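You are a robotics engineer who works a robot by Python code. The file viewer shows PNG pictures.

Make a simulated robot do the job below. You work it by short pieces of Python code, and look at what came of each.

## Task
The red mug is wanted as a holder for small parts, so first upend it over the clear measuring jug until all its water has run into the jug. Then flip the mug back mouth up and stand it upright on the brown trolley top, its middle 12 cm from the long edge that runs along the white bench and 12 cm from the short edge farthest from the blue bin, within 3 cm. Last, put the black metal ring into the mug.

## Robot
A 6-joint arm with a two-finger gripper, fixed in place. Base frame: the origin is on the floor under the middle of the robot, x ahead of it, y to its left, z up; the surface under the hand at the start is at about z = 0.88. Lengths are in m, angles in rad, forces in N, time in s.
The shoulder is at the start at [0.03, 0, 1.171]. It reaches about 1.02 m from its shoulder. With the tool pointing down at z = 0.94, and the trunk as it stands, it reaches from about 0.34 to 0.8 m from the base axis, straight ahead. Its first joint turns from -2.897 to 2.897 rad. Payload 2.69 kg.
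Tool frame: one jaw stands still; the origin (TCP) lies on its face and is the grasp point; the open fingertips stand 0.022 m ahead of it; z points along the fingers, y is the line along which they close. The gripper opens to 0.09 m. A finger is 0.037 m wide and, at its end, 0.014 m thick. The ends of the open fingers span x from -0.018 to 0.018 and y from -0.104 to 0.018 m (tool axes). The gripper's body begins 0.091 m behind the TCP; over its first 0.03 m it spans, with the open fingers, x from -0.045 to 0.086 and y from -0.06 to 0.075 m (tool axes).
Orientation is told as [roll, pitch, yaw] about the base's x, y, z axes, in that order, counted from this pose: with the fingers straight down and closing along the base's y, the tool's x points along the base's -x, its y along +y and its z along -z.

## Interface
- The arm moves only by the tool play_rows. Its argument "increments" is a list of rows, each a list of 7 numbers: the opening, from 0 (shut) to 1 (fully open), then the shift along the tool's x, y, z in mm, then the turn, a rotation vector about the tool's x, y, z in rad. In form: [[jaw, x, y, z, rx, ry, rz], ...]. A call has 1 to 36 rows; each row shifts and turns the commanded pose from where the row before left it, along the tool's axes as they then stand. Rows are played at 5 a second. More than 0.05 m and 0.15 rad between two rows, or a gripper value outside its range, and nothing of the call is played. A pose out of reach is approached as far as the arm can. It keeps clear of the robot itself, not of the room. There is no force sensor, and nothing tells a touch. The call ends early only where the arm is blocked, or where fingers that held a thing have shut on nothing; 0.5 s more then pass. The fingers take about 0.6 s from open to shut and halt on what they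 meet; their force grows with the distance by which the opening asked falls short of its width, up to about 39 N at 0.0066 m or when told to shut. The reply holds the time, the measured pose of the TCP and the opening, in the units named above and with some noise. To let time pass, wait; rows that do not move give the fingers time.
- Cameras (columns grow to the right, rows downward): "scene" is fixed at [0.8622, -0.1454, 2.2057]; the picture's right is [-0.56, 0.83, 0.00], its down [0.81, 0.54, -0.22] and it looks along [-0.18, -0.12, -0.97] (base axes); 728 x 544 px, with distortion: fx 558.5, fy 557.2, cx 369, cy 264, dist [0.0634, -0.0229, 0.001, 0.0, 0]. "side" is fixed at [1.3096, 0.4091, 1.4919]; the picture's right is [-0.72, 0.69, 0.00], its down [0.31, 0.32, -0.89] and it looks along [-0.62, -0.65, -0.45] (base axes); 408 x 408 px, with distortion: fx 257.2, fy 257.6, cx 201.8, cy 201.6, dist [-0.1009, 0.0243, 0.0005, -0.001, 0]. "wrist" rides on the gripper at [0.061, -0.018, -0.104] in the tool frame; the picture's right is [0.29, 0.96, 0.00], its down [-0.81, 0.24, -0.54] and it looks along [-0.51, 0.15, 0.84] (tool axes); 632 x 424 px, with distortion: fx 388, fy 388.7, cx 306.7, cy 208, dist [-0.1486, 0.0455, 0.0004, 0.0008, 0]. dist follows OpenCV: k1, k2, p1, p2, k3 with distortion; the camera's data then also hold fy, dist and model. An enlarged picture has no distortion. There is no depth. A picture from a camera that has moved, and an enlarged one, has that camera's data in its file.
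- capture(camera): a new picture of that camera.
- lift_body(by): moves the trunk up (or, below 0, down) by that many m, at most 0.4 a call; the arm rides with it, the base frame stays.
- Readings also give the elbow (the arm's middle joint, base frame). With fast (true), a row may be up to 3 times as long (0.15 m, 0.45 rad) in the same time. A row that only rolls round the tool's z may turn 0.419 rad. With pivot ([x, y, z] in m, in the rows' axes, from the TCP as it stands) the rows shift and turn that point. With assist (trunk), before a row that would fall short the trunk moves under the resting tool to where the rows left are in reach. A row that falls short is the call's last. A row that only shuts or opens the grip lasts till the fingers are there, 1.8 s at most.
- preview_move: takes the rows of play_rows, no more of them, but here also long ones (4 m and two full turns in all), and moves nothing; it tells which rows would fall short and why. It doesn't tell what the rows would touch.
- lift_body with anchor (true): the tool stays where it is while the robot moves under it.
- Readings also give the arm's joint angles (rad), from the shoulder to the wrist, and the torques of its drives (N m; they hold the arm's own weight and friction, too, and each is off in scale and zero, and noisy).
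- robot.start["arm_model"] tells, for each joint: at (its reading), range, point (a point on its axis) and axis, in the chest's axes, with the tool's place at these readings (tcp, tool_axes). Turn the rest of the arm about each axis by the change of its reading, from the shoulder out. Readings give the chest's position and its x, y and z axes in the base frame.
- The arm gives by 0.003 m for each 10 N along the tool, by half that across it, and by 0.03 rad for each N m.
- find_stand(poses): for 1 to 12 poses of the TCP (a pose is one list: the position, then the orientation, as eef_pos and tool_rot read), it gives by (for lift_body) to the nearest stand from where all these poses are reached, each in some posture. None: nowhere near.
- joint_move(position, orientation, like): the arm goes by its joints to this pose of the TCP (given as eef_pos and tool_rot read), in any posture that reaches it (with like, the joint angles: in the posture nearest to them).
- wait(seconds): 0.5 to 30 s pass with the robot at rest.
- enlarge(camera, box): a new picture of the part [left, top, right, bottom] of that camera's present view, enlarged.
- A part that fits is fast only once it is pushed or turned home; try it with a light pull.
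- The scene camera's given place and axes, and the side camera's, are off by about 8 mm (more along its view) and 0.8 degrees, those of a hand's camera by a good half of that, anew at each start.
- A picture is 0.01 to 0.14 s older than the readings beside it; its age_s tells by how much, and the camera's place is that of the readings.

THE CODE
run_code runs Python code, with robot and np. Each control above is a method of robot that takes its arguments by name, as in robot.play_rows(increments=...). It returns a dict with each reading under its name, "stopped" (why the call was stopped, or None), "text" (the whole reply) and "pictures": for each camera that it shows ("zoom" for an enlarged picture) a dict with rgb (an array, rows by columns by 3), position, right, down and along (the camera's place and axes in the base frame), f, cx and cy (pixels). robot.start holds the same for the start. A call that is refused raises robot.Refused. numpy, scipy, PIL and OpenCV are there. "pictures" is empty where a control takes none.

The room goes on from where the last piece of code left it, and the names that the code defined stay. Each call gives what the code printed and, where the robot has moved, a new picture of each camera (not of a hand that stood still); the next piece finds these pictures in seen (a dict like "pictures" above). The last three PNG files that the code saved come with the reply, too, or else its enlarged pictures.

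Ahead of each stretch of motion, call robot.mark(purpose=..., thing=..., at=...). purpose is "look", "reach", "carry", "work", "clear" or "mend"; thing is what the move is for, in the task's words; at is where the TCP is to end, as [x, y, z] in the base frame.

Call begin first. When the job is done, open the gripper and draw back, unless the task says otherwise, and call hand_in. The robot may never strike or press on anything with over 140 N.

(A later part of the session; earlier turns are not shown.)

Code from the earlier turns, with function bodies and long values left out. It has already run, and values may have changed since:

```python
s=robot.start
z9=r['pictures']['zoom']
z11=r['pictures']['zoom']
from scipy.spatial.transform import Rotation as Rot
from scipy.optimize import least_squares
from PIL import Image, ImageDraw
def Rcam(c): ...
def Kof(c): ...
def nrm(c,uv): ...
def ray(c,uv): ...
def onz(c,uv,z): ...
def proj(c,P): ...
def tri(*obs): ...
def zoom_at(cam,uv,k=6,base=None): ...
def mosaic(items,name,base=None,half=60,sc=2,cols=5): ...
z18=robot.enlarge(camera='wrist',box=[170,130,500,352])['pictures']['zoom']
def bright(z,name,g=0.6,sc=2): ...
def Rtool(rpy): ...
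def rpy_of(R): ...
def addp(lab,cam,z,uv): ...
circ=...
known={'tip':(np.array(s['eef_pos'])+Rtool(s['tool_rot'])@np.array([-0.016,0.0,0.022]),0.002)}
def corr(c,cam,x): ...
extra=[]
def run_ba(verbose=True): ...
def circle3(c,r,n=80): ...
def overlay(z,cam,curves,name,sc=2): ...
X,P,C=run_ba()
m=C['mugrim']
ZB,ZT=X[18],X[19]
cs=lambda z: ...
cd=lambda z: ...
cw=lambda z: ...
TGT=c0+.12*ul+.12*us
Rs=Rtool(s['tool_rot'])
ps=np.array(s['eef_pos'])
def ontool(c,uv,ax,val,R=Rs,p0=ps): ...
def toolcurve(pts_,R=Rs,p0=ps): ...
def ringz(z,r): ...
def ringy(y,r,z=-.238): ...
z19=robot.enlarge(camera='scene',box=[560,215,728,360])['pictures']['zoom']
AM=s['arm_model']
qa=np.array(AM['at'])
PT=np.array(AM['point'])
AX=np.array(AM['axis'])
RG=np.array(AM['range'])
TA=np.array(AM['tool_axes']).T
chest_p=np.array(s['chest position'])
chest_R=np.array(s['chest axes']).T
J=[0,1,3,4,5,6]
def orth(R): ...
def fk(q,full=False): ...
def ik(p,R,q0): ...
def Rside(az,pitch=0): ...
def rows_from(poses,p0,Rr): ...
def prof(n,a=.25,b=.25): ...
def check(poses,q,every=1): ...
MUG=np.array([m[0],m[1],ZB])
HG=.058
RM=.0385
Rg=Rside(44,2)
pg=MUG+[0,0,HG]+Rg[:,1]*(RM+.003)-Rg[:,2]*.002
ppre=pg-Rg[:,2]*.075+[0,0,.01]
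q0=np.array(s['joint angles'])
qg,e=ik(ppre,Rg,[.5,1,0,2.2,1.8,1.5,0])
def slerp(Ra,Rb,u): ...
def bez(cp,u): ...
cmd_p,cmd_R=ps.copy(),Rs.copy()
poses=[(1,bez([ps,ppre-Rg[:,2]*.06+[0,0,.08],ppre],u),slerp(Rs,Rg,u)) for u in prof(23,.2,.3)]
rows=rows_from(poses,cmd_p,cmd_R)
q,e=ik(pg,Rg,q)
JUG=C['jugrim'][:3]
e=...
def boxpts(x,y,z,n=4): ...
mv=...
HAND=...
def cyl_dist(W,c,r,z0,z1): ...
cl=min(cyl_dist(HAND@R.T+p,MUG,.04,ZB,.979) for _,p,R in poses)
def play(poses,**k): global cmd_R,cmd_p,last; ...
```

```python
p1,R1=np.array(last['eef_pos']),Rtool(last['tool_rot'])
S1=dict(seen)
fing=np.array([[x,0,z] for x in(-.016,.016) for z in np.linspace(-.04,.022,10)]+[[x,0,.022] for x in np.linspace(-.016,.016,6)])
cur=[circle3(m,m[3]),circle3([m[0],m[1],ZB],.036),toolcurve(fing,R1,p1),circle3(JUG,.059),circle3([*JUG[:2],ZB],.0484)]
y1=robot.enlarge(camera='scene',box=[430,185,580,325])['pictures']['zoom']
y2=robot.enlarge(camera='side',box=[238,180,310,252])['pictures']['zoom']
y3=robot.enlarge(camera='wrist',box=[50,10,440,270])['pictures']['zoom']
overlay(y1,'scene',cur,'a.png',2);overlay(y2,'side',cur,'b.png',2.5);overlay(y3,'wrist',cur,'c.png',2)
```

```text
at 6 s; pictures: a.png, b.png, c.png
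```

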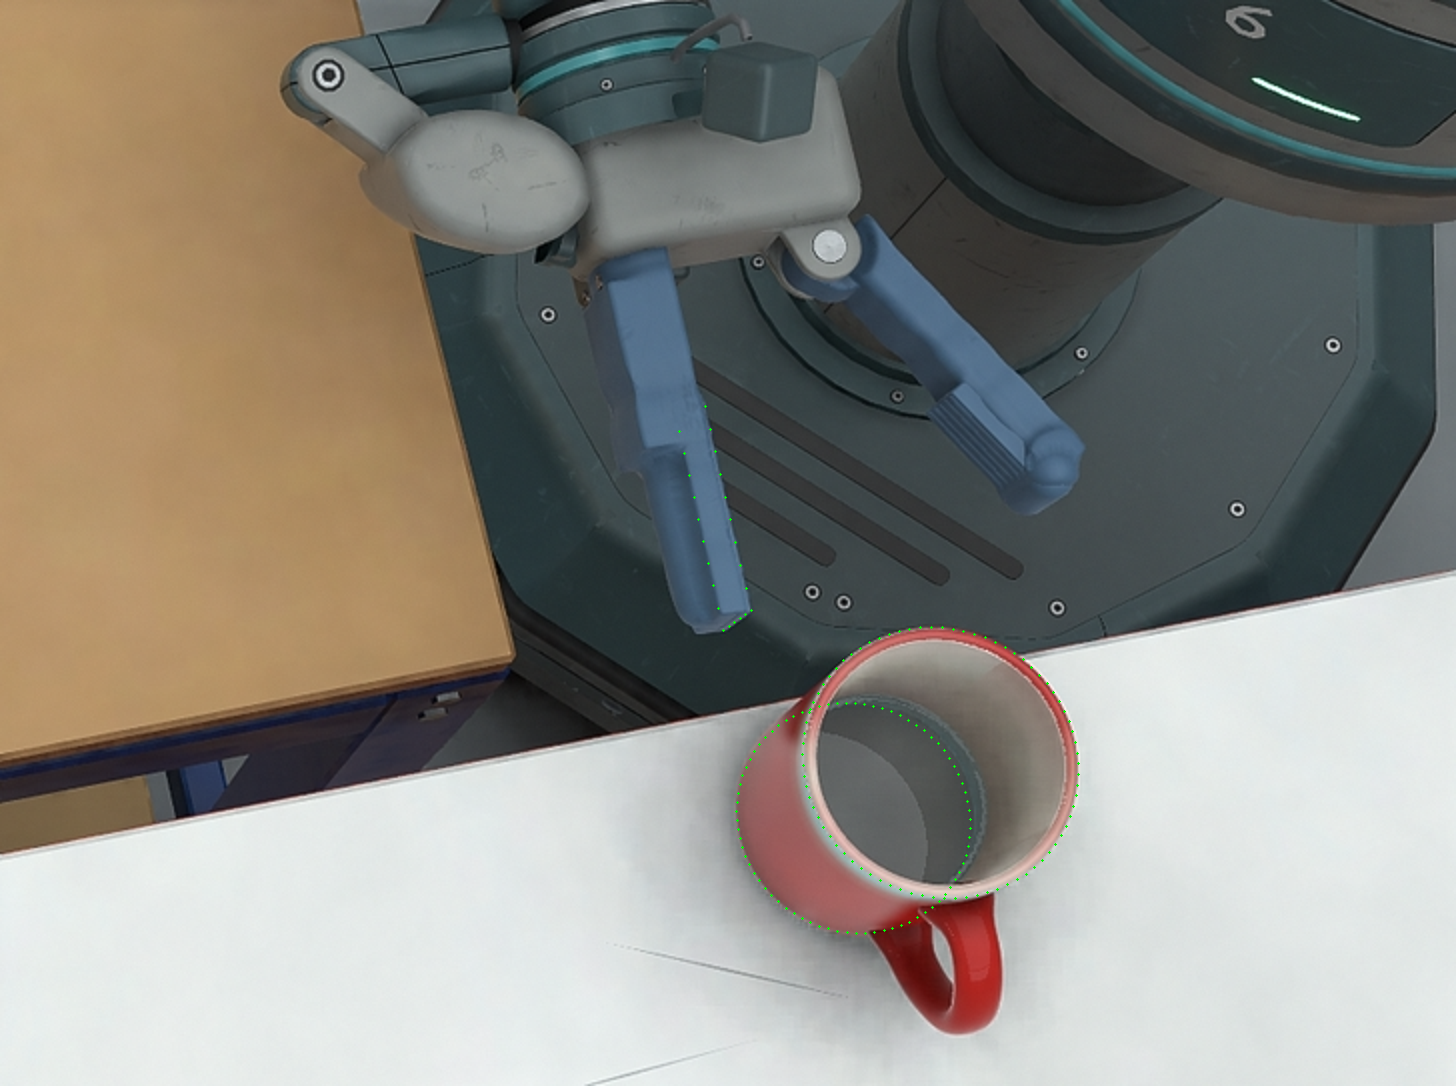

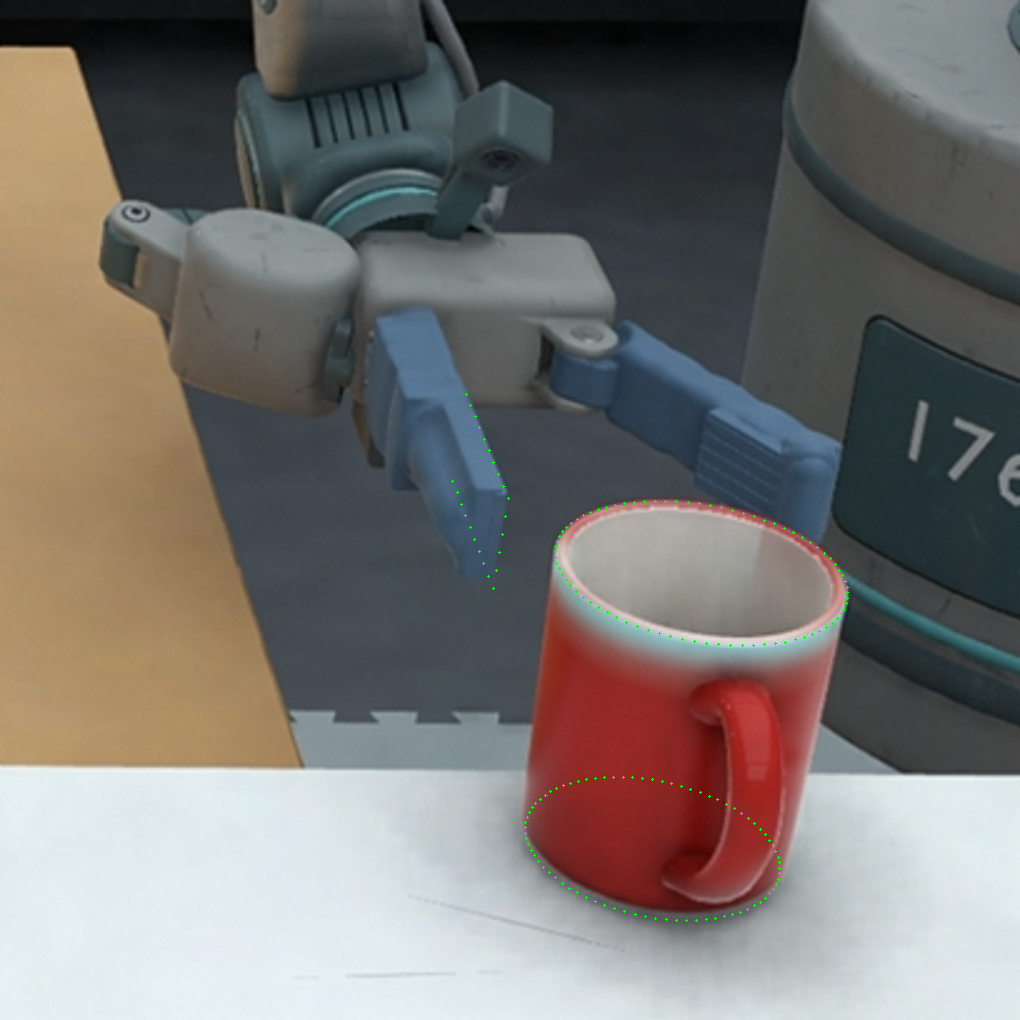

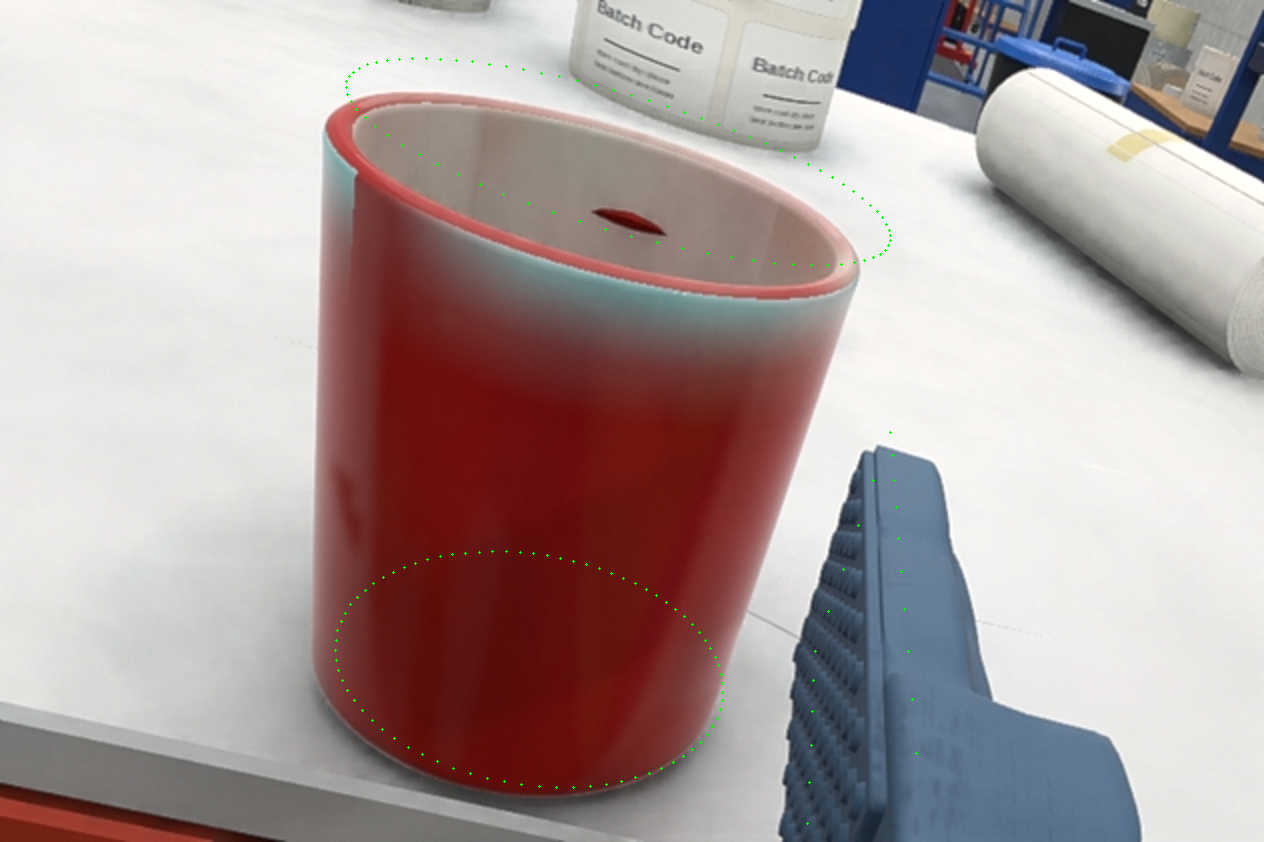

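```python
h2=lambda L,k=2:[((a+.5)/k-.5,(b+.5)/k-.5) for a,b in L]
addp('tip2','scene',y1,h2([(750,609)])[0]);addp('tip2','side',y2,h2([(505,489)],2.5)[0]);addp('tip2','wrist',y3,h2([(868,450)])[0])
known['tip2']=(p1+R1@np.array([.016,.0005,.022]),.0009)
known['tip']=(ps+Rs@np.array([-.016,.0005,.022]),.0009)
circ['mugrim'].append(('wrist',y3,h2([(323,130),(400,94),(520,102),(660,137),(780,192),(859,265),(760,296),(620,278),(480,236),(370,183)])))
circ['mugin'].append(('wrist',y3,h2([(353,135),(420,103),(540,112),(700,163),(836,262),(750,285),(600,262),(450,212)])))
def ex1(x,P,C):
    a=onz(corr(z11,'scene',x),(0,474),x[18]);b=onz(corr(z11,'scene',x),(690,340),x[18]);u=(b-a)/np.linalg.norm(b-a);n=np.array([-u[1],u[0],0])
    r=[(onz(corr(y3,'wrist',x),uv,x[18])-a)@n/.0012 for uv in h2([(0,702),(640,840)])]
    r+=[(onz(corr(y2,'side',x),uv,x[18])-a)@n/.002 for uv in h2([(0,766),(1015,775)],2.5)]
    A=ontool(corr(z18,'wrist',x),h2([(553,480)])[0],0,.017);B=ontool(corr(z18,'wrist',x),h2([(426,798)])[0],0,-.017)
    return r
extra[:]=[ex1]
X,P,C=run_ba()
m=C['mugrim'];ZB,ZT=X[18],X[19];JUG=C['jugrim'][:3]
cur=[circle3(m,m[3]),circle3([m[0],m[1],ZB+.003],.036),circle3([m[0],m[1],ZB+.058],.0385),toolcurve(fing,R1,p1),circle3(JUG,.059),circle3([*JUG[:2],ZB],.0484)]
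overlay(S1['wrist'],'wrist',cur,'a.png',2);overlay(y2,'side',cur,'b.png',2.5);overlay(y3,'wrist',cur,'c.png',2)
print('mug in tool',R1.T@(np.r_[m[:2],p1[2]]-p1))
for nm,uv in dict(pivot=(829,246),padroot=(951,391),padtip=(1023,464),bulb=(1050,452),tip=(1068,478),back=(1082,447),fb=(718,612),fb2=(645,447)).items(): print(nm,ontool(cs(y1),h2([uv])[0],0,.016 if nm!='pivot' else .018,R1,p1))
```

```text
foilA scene 0.2; foilA side 0.1; foilA wrist 0.1; foilB scene 0.2; foilB wrist 0.3; foilC scene 0.1; foilC side 0.1; foilD scene 0.4; foilD side 0.4; bc scene 0.2; bc side 0.3; tf2 scene 0.2; tf2 side 0.4; tf scene 0.2; tf side 0.3; ring scene 0.2; ring side 0.2; ring wrist 0.2; tk1 scene 0.3; tk1 side 0.5; tk2 scene 0.6; tk2 side 0.5; tip scene 0.5; tip side 0.6; tip2 scene 0.3; tip2 side 0.2; tip2 wrist 0.2; mugrim scene [ 0.1  0.8 -0.2 -0.   0.  -0.4 -0.5]
mugrim side [ 1.1 -0.2  0.2  0.4 -0.3]
mugrim wrist [-0.2 -1.4  0.2  1.4 -1.   0.  -0.7 -0.1  0.2  0.5]
mugin scene [0.4 0.4 0.9 0.5]
mugin side [ 0.8  0.3 -0.2 -0.7]
mugin wrist [ 0.  -0.7  0.9 -1.6  0.3 -0.7 -0.8  0.2]
jugrim scene [-0.5  0.3  0.1  0.2  0.3 -0.1 -0.8]
jugrim side [ 0.3 -0.5  0.8 -0.6]
jugrim wrist [-0.3  0.1  0.9  0.9 -1.2]
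jugbot scene [-1.1 -0.4 -0.7 -0.8]
jugbot side [-0.2 -0.1 -0.2]
jugbot wrist [1.3 1.1 1. ]
col scene [-2.5  1.9  0.3 -1.8  2.1]
j1 scene [-1.1  0.4  0.7 -0.2  0.1]
cost 28.122235962931544
[[-0.0048 -0.0017 -0.0018 -0.0089 -0.0001 -0.    ]
 [-0.0015 -0.0013 -0.0076 -0.005   0.003   0.0033]
 [ 0.0025 -0.0029 -0.0056  0.0014 -0.004  -0.0021]]
planes [0.8807 0.8497] [0.001  0.0023]
foilA [ 1.0865 -0.1769  0.8809] [0.002  0.0016 0.0012]
foilB [ 1.4126 -0.4057  0.8809] [0.0032 0.0026 0.0014]
foilC [ 0.9158 -0.4221  0.8806] [0.0019 0.0019 0.0013]
foilD [ 1.2419 -0.6502  0.8807] [0.0028 0.0029 0.0013]
bc [ 1.2422 -0.7968  0.8804] [0.003  0.0033 0.0013]
tf2 [ 0.7501 -1.2195  0.8494] [0.0032 0.0042 0.0024]
tf [ 0.0478 -0.519   0.8496] [0.0026 0.0021 0.0024]
ring [0.6689 0.1843 0.8995] [0.0011 0.001  0.0013]
tk1 [ 0.1995 -0.5651  0.8502] [0.0023 0.002  0.0023]
tk2 [ 0.3592 -0.4306  0.8497] [0.0018 0.0016 0.0021]
tip [0.58   0.0909 1.3784] [0.0008 0.0007 0.0008]
tip2 [ 0.4633 -0.0423  0.9695] [0.0007 0.0006 0.0007]
mugrim [0.4729 0.0265 0.9752 0.0396] [0.0008 0.0006 0.0007 0.0003]
mugin [0.4729 0.0264 0.9749 0.0356] [0.0008 0.0007 0.0007 0.0003]
jugrim [ 0.8687 -0.0513  1.0254  0.0595] [0.0013 0.001  0.0009 0.0003]
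jugbot [ 0.8686 -0.0504  0.882   0.0487] [0.0014 0.0012 0.0012 0.0004]
col [-0.0007 -0.0018  0.2052  0.099 ] [0.003  0.0019 0.0102 0.0013]
j1 [0.03   0.001  0.9911 0.0858] [0.0019 0.0013 0.0043 0.0011]
mug in tool [ 0.00288032 -0.04299728  0.07645387]
pivot [ 0.018  -0.0469 -0.0815]
padroot [ 0.016  -0.0733 -0.0325]
padtip [ 0.016  -0.0893 -0.0073]
bulb [ 0.016  -0.098  -0.0094]
tip [ 0.016  -0.1014 -0.0008]
back [ 0.016  -0.1077 -0.0092]
fb [0.016  0.0092 0.0205]
fb2 [ 0.016   0.0197 -0.0315]
at 6 s; pictures: a.png, b.png, c.png
```

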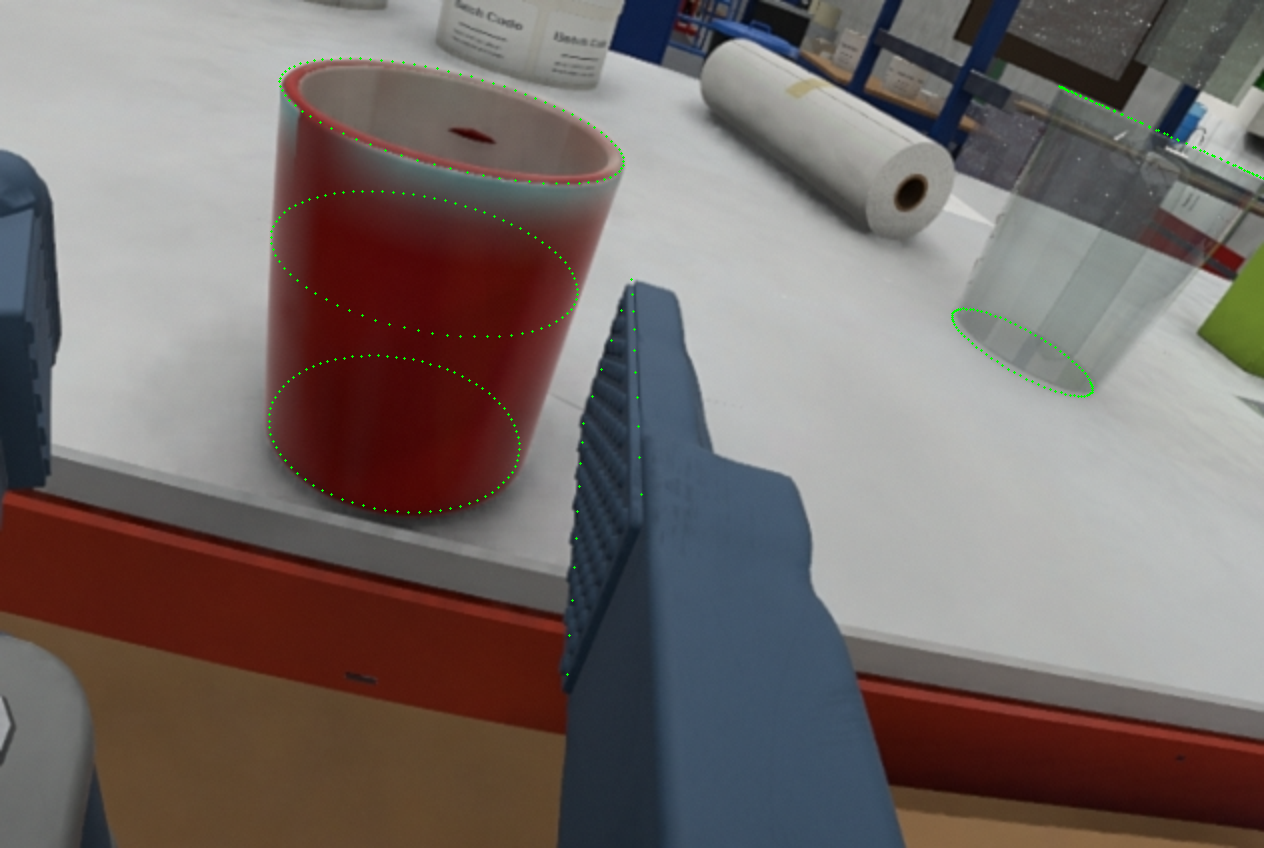

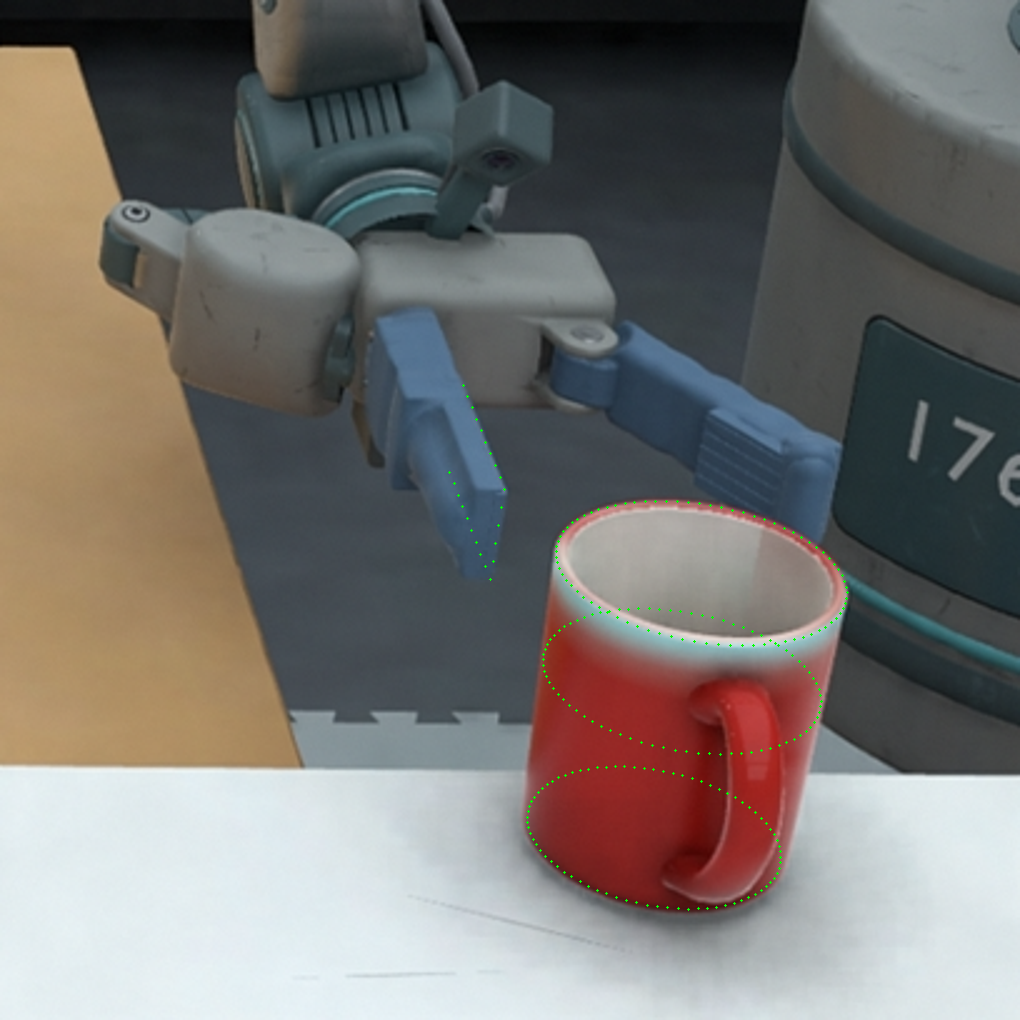

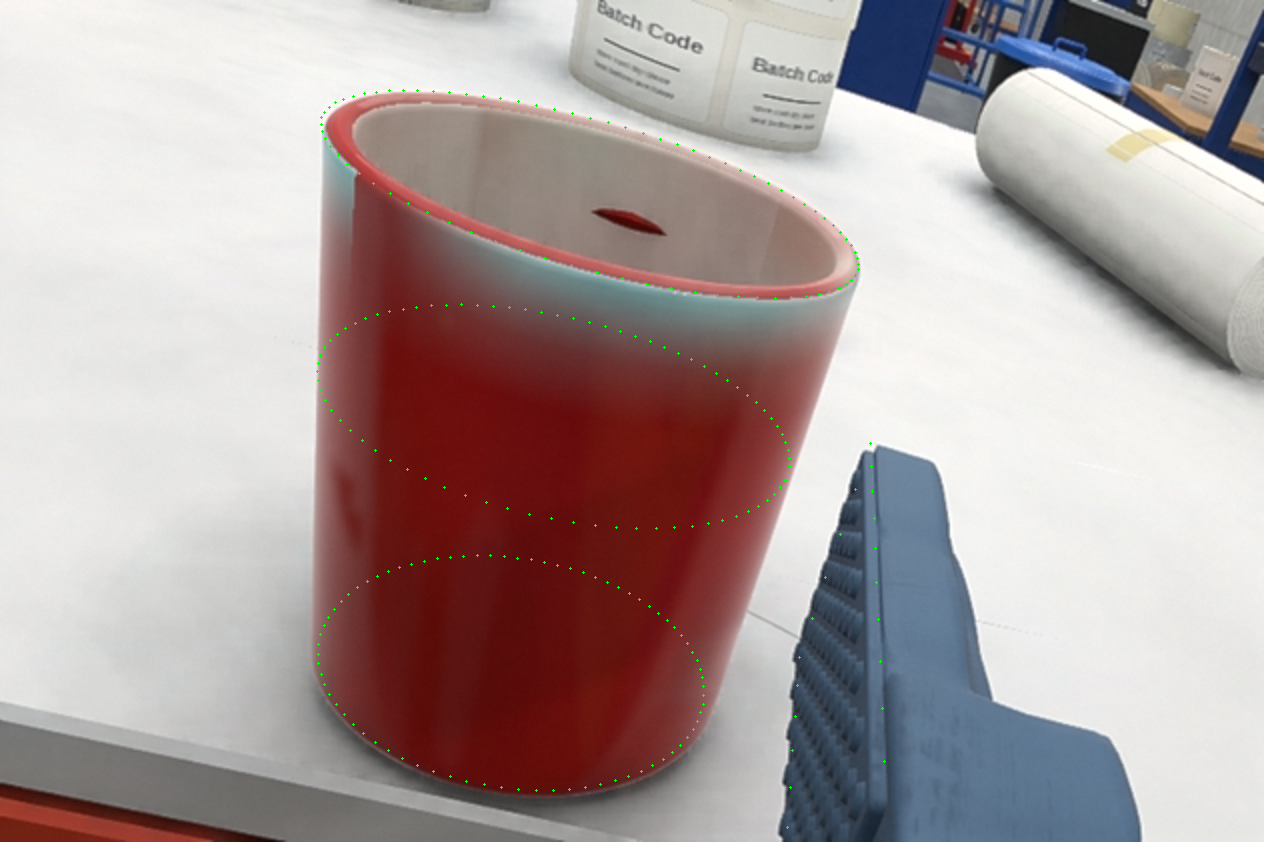

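```python
MUG=np.array([m[0],m[1],ZB]);RM=.0388;HG=.057
pg=MUG+[0,0,HG]+Rg[:,1]*(RM+.0006)-Rg[:,2]*.002
cp=[cmd_p,pg-Rg[:,2]*.012+Rg[:,1]*.003,pg]
poses=[(1,bez(cp,u),Rg) for u in prof(7,.3,.4)]+[(0,pg,Rg)]
robot.mark(purpose='reach',thing='red mug',at=pg.tolist())
play(poses)
def look3(bs,bd,bw,cur):
    global y1,y2,y3
    y1=robot.enlarge(camera='scene',box=bs)['pictures']['zoom']
    y2=robot.enlarge(camera='side',box=bd)['pictures']['zoom']
    y3=robot.enlarge(camera='wrist',box=bw)['pictures']['zoom'] if bw else robot.capture(camera='wrist')['pictures']['wrist']
    overlay(y1,'scene',cur,'a.png',1.5);overlay(y2,'side',cur,'b.png',2);overlay(y3,'wrist',cur,'c.png',2)
Y1=(y1,y2,y3)
p2,R2=np.array(last['eef_pos']),Rtool(last['tool_rot'])
look3([465,235,585,325],[245,190,317,262],None,[circle3(m,m[3]),circle3([m[0],m[1],ZB+.003],.036)])
Wg=y3
```

```text
8 rows; max step 19.1 0.0
t: 8.3
eef_pos: [0.4975, -0.0029, 0.9384]
tool_rot: [0.075, 1.538, -2.294]
gripper_width: 0.0799
joint angles: [0.518, 1.096, 0.0, 2.255, 1.854, 1.599, -0.206]
joint torques: [-1.25, -23.84, -0.25, 0.54, 0.0, 1.26, 0.39]
elbow: [0.3619, -0.1875, 1.3246]
joints allow a turn about the tool's z of: [3.142, -2.793]
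trunk travel left (down, up): [-0.24, 0.3]
chest position: [0.0026, -0.0014, 1.1714]
chest axes: [[1.0, 0.0, -0.0026], [0.0, 1.0, 0.0011], [0.0026, -0.0011, 1.0]]
stopped None err [-0.0013  0.0004  0.0007] [ 0.0046  0.0022 -0.0026]
at 8 s; pictures: scene, wrist, side, a.png, b.png, c.png
```

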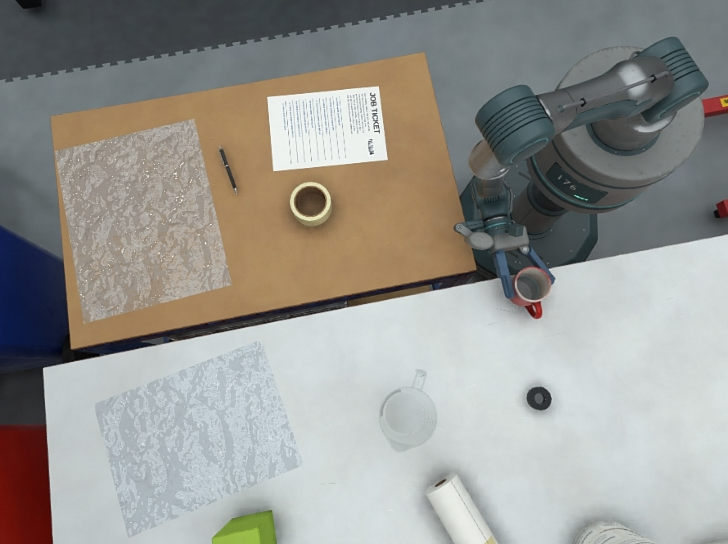

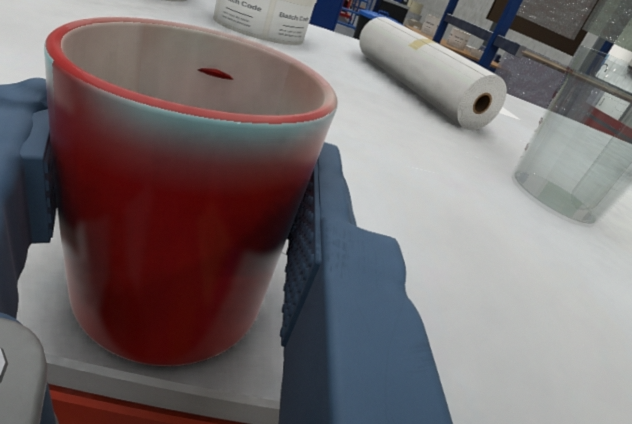

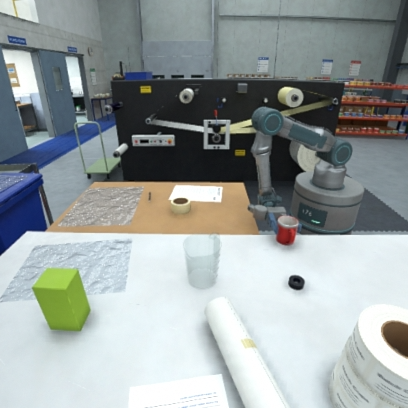

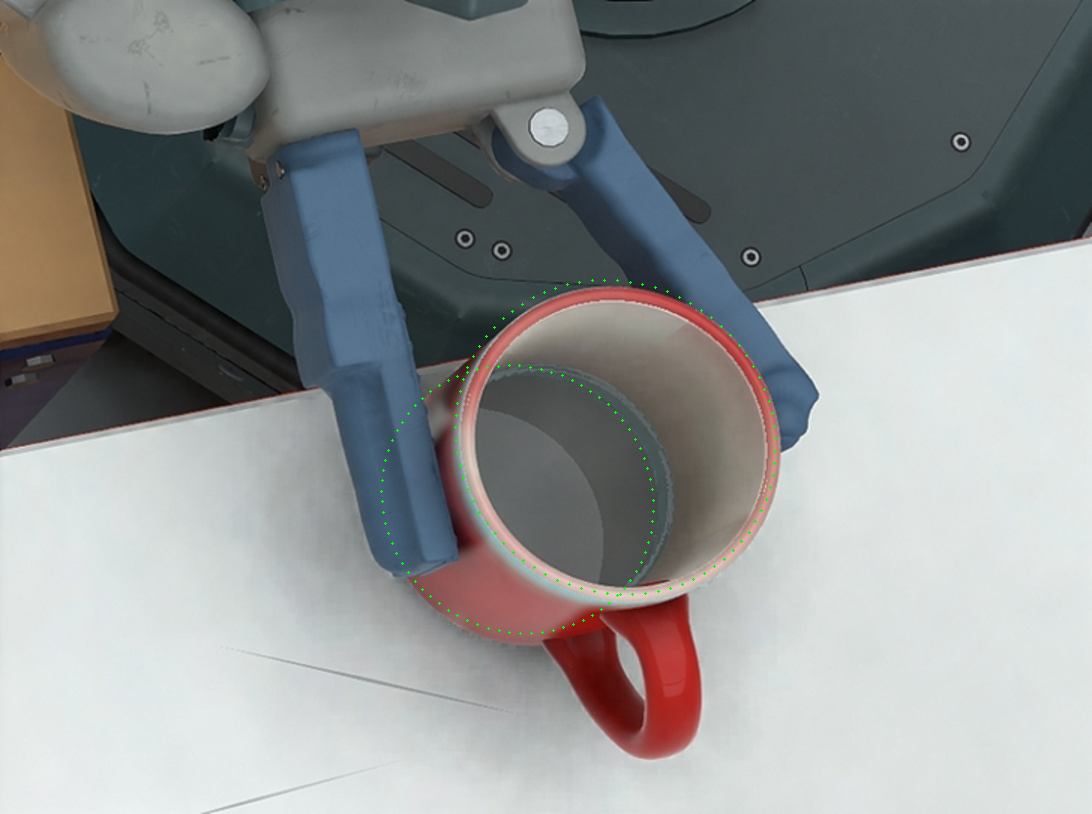

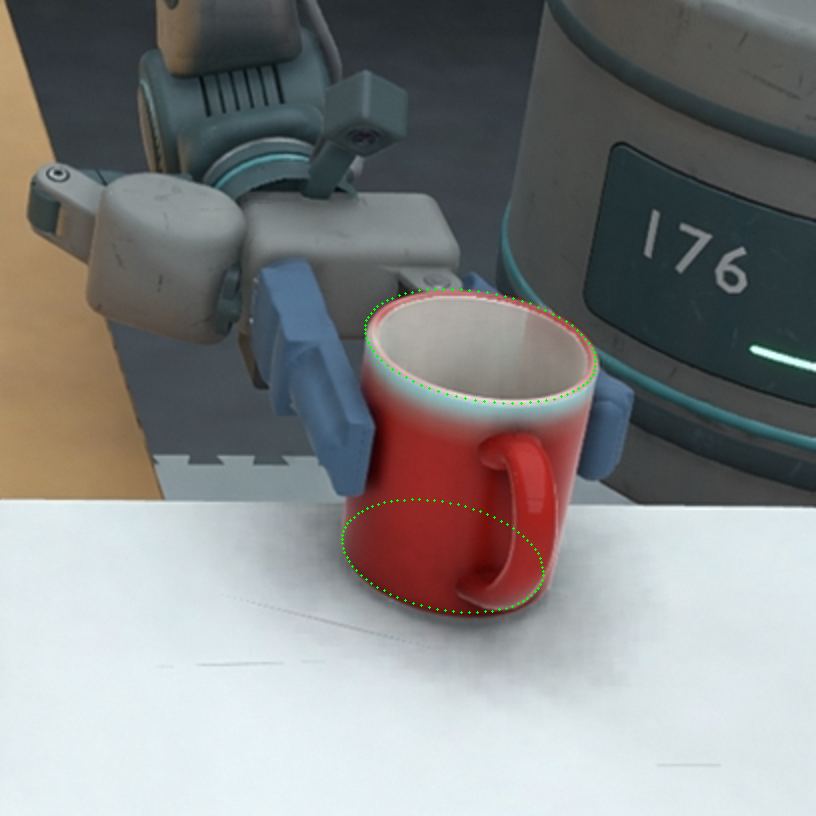

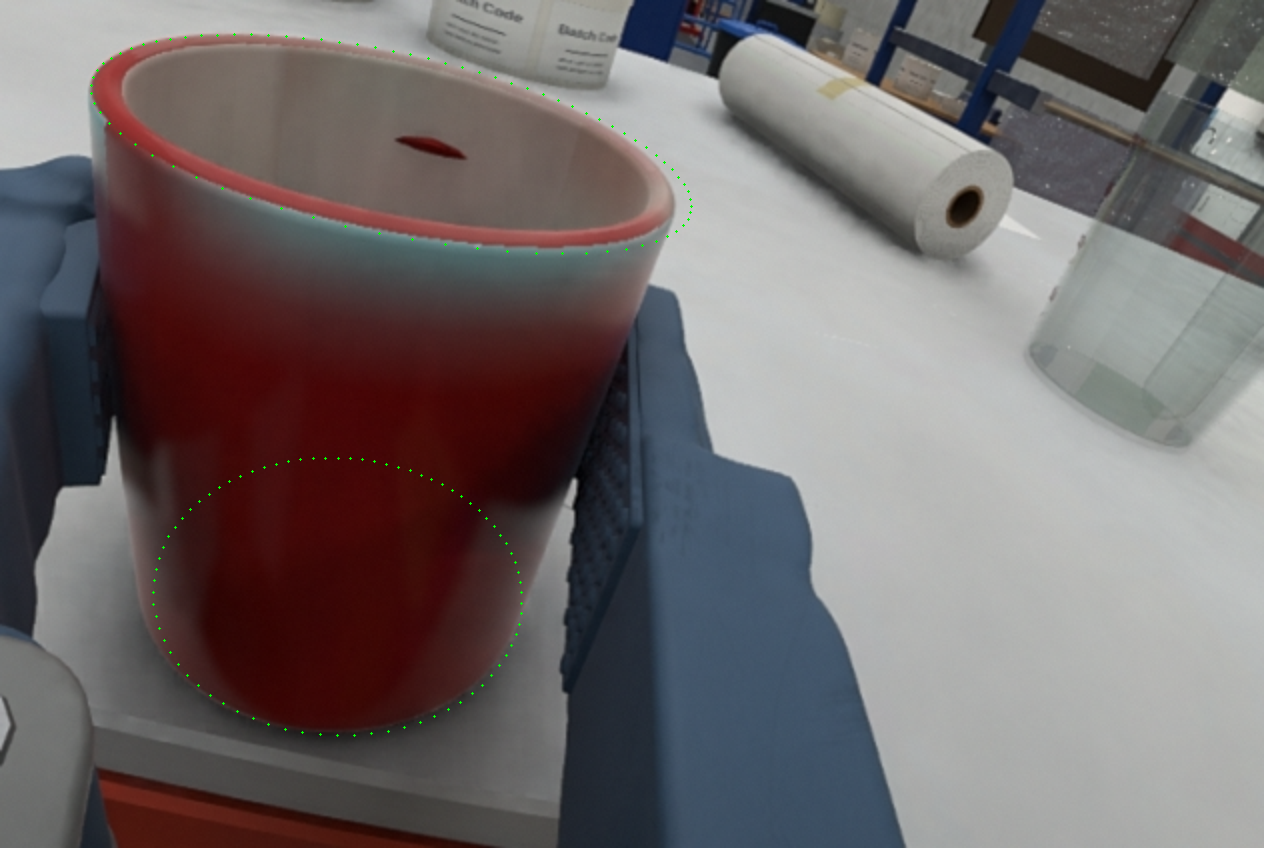

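```python
mug_b=R2.T@(MUG+.002*R2[:,2]*[1,1,0]-p2); mug_a=R2.T@np.array([0,0,1.]); HM=.0955
mug_r=mug_b+HM*mug_a; LIP=mug_r+np.array([0,-.038,0]); print(mug_b,mug_r)
e1=np.array([0,1.,0]);e2=np.cross(mug_a,e1)
MUGP=np.array([mug_b+h*mug_a+(.0372+.0026*h/HM)*(np.cos(a)*e1+np.sin(a)*e2) for h in np.linspace(0,HM,14) for a in np.linspace(0,2*np.pi,32,endpoint=False)]+[mug_b+h*mug_a+.076*e2 for h in(.03,.05,.07)])
def mvpts(th): return np.array([[a,-.045-l*np.sin(th)-w*np.cos(th),-.081+l*np.cos(th)-w*np.sin(th)] for a in(-.018,-.009,0,.009,.018) for l in np.linspace(0,.101,12) for w in(0,.016)])
HANDg=np.vstack([boxpts((-.018,.018),(0,.018),(-.025,.022)),boxpts((-.018,.018),(0,.028),(-.091,-.025)),mvpts(.43),boxpts((-.045,.04),(-.06,.075),(-.125,-.091),7),boxpts((.04,.086),(-.04,.002),(-.135,-.091),5),boxpts((-.045,.05),(-.06,.115),(-.18,-.125)),boxpts((-.045,.045),(-.045,.045),(-.28,-.18))])
hd=np.array([np.cos(np.radians(195)),np.sin(np.radians(195)),0]);hn=np.array([-hd[1],hd[0],0])
JUGP=np.vstack([circle3([*JUG[:2],z],.0487+(z-ZB)/.145*.011,60) for z in np.linspace(ZB,JUG[2],12)]+[[JUG+hd*r+hn*w+[0,0,dz] for r in np.linspace(.06,.098,6) for w in(-.011,0,.011) for dz in (0,-.02,-.05)],[JUG-hd*.072]])
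from scipy.spatial import cKDTree
from scipy.interpolate import PchipInterpolator as PC
JT=cKDTree(JUGP)
sf=PC([0,25,50,70,90,120,150,175],[-.06,-.04,-.024,-.02,-.018,-.02,-.03,-.036])
hf=PC([0,25,50,70,90,120,150,175],[.125,.105,.07,.049,.036,.032,.045,.06])
azf=PC([0,25,90,175],[27,28,33,40])
def pourpose(th):
    az=float(azf(th));a=np.radians(az);h=np.array([np.cos(a),np.sin(a),0]);d=np.array([-h[1],h[0],0])
    R=Rot.from_rotvec(-h*np.radians(th)).as_matrix()@Rside(az,2)
    return JUG+d*sf(th)+[0,0,hf(th)]-R@LIP,R
q=np.array([.35,1.2,0,.9,1.9,1.05,.6])
for th in [25,35,50,60,70,80,90,105,120,135,150,165,175]:
    p,R=pourpose(th);q,e=ik(p,R,q)
    print(th,p.round(3),q[J].round(2),round(e,4),'mug',JT.query(MUGP@R.T+p)[0].min().round(3),'hand',JT.query(HANDg@R.T+p)[0].min().round(3))
robot.mark(purpose='carry',thing='red mug',at=pourpose(25)[0].tolist())
pl=cmd_p+np.array([.002,0,.022]);pa=cmd_p.copy()
play([(0,pa+(pl-pa)*u,Rg) for u in prof(3,.5,.5)])
def mugcur(p,R): return [MUGP[:32]@R.T+p+.003*(R@mug_a),MUGP[13*32:14*32]@R.T+p]
def now(): return np.array(last['eef_pos']),Rtool(last['tool_rot'])
w=robot.capture(camera='wrist')['pictures']['wrist']
Image.fromarray(np.hstack([Wg['rgb'][:,:420],w['rgb'][:,:420],(Wg['rgb'][:,:420]//2+w['rgb'][:,:420]//2)])).save('a.png')
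```

```text
[-0.05745822 -0.03835364  0.00675794] [ 0.03799042 -0.038119    0.00363526]
25 [ 0.923 -0.164  1.128] [0.38 1.18 0.91 1.95 0.95 0.5 ] 0.0 mug 0.028 hand 0.048
35 [ 0.92  -0.156  1.13 ] [0.37 1.16 0.95 1.97 0.95 0.3 ] 0.0 mug 0.031 hand 0.035
50 [ 0.915 -0.142  1.129] [0.36 1.14 1.   1.99 0.97 0.  ] 0.0 mug 0.031 hand 0.017
60 [ 0.911 -0.133  1.131] [ 0.35  1.13  1.03  2.    0.98 -0.19] 0.0 mug 0.032 hand 0.009
70 [ 0.907 -0.124  1.133] [ 0.35  1.11  1.06  2.01  0.99 -0.38] 0.0 mug 0.032 hand 0.007
80 [ 0.901 -0.112  1.135] [ 0.34  1.09  1.1   2.03  1.01 -0.58] 0.0 mug 0.033 hand 0.008
90 [ 0.895 -0.101  1.138] [ 0.33  1.07  1.14  2.04  1.03 -0.78] 0.0 mug 0.035 hand 0.011
105 [ 0.885 -0.083  1.142] [ 0.31  1.04  1.2   2.06  1.05 -1.07] 0.0 mug 0.042 hand 0.017
120 [ 0.873 -0.066  1.142] [ 0.3   1.01  1.26  2.07  1.08 -1.36] 0.0 mug 0.046 hand 0.022
135 [ 0.863 -0.052  1.143] [ 0.29  1.    1.31  2.07  1.11 -1.65] 0.0 mug 0.049 hand 0.026
150 [ 0.854 -0.041  1.141] [ 0.28  0.99  1.34  2.07  1.14 -1.92] 0.0 mug 0.052 hand 0.019
165 [ 0.846 -0.031  1.135] [ 0.28  0.99  1.36  2.06  1.17 -2.19] 0.0 mug 0.058 hand 0.017
175 [ 0.841 -0.026  1.13 ] [ 0.28  0.99  1.36  2.04  1.19 -2.37] 0.0 mug 0.064 hand 0.015
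3 rows; max step 11.0 0.0
t: 9.3
eef_pos: [0.5006, -0.0045, 0.9594]
tool_rot: [0.15, 1.535, -2.223]
gripper_width: 0.0799
joint angles: [0.517, 1.031, 0.0, 2.288, 1.857, 1.588, -0.18]
joint torques: [-1.22, -24.25, -0.2, 0.67, -0.47, 2.47, 0.42]
elbow: [0.349, -0.1805, 1.3448]
joints allow a turn about the tool's z of: [3.142, -2.793]
trunk travel left (down, up): [-0.24, 0.3]
chest position: [0.003, -0.0014, 1.1714]
chest axes: [[1.0, 0.0, -0.003], [0.0, 1.0, 0.0011], [0.003, -0.0011, 1.0]]
stopped None err [-0.0002 -0.0012 -0.0003] [ 0.0006 -0.0005 -0.0054]
at 9 s; pictures: scene, wrist, side, a.png
```

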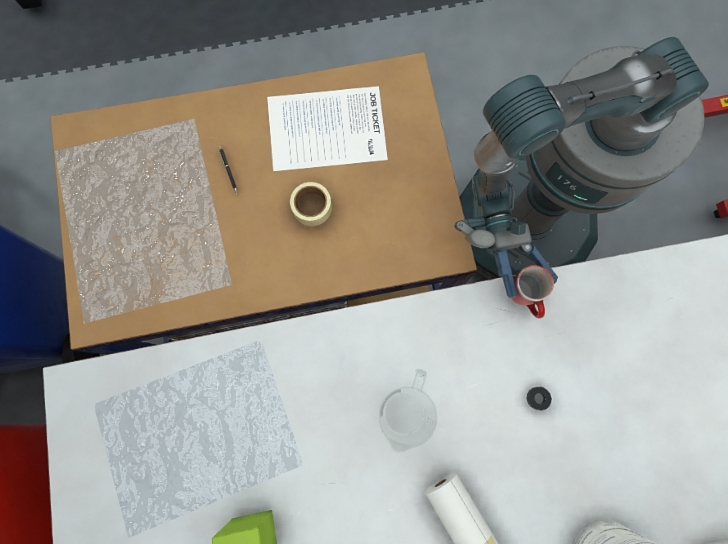

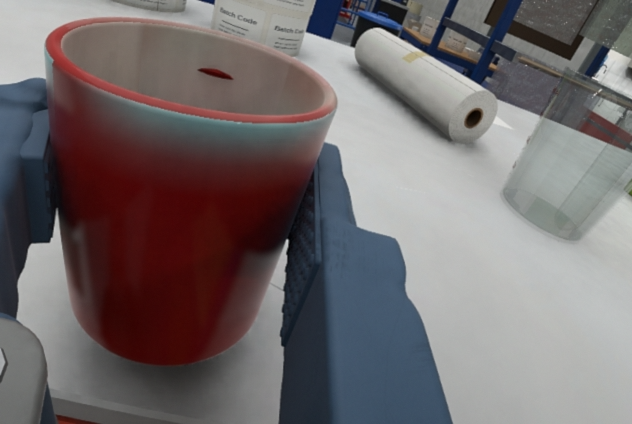

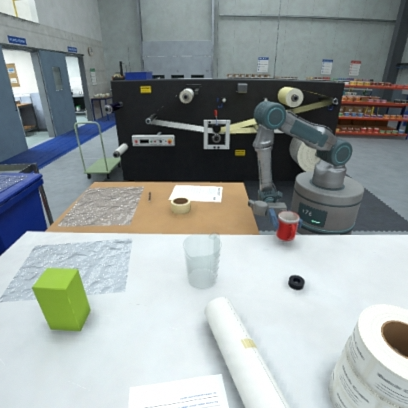

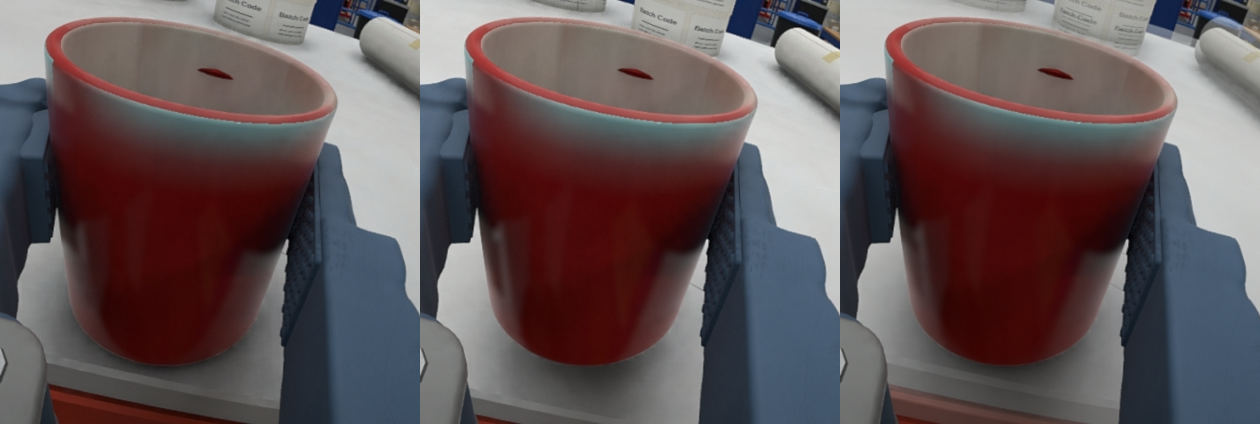

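```python
hf=PC([0,25,50,70,90,120,150,175],[.125,.105,.074,.056,.041,.034,.049,.064])
pe,Re=pourpose(25);pa,Ra=cmd_p.copy(),cmd_R.copy()
def sm(x): x=np.clip(x,0,1);return x*x*(3-2*x)
def Rp(az,th):
    a=np.radians(az);return Rot.from_rotvec(-np.array([np.cos(a),np.sin(a),0])*np.radians(th)).as_matrix()@Rside(az,2)
cp=[pa,pa+[.03,-.01,.10],pe+[-.22,.07,.02],pe]
poses=[(0,bez(cp,u),Rp(44+(28-44)*u,25*sm((u-.55)/.45))) for u in prof(18,.3,.4)]
print([ (JT.query(np.vstack([MUGP,HANDg])@R.T+p)[0].min().round(3)) for _,p,R in poses])
q=check(poses,np.array(last['joint angles']),3)
cl=min(JT.query(np.vstack([MUGP,HANDg])@R.T+p)[0].min() for _,p,R in poses)
pv=robot.preview_move(increments=rows_from(poses,cmd_p,cmd_R))['text'];print(pv)
if cl>.018 and 'every row' in pv:
    play(poses)
    look3([310,350,470,470],[140,160,270,290],None,mugcur(*now())+[circle3(JUG,.0595)])
```

```text
[np.float64(0.249), np.float64(0.246), np.float64(0.238), np.float64(0.225), np.float64(0.206), np.float64(0.183), np.float64(0.157), np.float64(0.13), np.float64(0.104), np.float64(0.07), np.float64(0.039), np.float64(0.034), np.float64(0.027), np.float64(0.025), np.float64(0.023), np.float64(0.022), np.float64(0.026), np.float64(0.028)]
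0 0 [ 0.502 -0.004  0.963] z [ 0.72  0.69 -0.03] q [ 0.51  1.03  2.28  1.87  1.58 -0.16] wr [ 0.33  -0.168  0.971] 
3 0 [ 0.525 -0.013  1.005] z [ 0.75  0.66 -0.03] q [ 0.49  0.91  2.3   1.92  1.56 -0.06] wr [ 0.347 -0.17   1.013] 
6 0 [ 0.59  -0.04   1.062] z [ 0.79  0.62 -0.03] q [0.46 0.78 2.19 2.   1.46 0.16] wr [ 0.402 -0.187  1.071] 
9 0 [ 0.687 -0.08   1.106] z [ 0.82  0.56 -0.03] q [0.43 0.77 1.92 2.05 1.31 0.38] wr [ 0.491 -0.214  1.115] 
12 0 [ 0.807 -0.125  1.129] z [ 0.86  0.51 -0.03] q [0.41 0.91 1.5  2.05 1.14 0.36] wr [ 0.602 -0.245  1.137] 
15 0 [ 0.902 -0.157  1.13 ] z [ 0.89  0.46 -0.03] q [0.38 1.11 1.05 1.98 0.98 0.43] wr [ 0.691 -0.268  1.137] 
17 0 [ 0.923 -0.164  1.128] z [ 0.89  0.46 -0.03] q [0.38 1.18 0.91 1.95 0.95 0.5 ] wr [ 0.711 -0.273  1.136] 
18 rows; max step 44.1 0.102
every row is in reach
18 rows; max step 44.1 0.102
t: 13.3
eef_pos: [0.9214, -0.1641, 1.1292]
tool_rot: [1.492, 1.135, -1.168]
gripper_width: 0.0799
joint angles: [0.382, 1.15, 0.0, 0.963, 1.963, 0.956, 0.476]
joint torques: [-1.5, -38.24, -0.21, -11.73, 1.67, 1.42, 0.38]
elbow: [0.3885, -0.145, 1.2989]
joints allow a turn about the tool's z of: [2.443, -3.491]
trunk travel left (down, up): [-0.24, 0.3]
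chest position: [0.0058, -0.0011, 1.1714]
chest axes: [[1.0, 0.0, -0.0047], [0.0, 1.0, 0.0015], [0.0047, -0.0015, 1.0]]
stopped None err [-0.0016 -0.0002  0.0009] [ 0.001  -0.0013  0.0019]
at 13 s; pictures: scene, wrist, side, a.png, b.png, c.png
```

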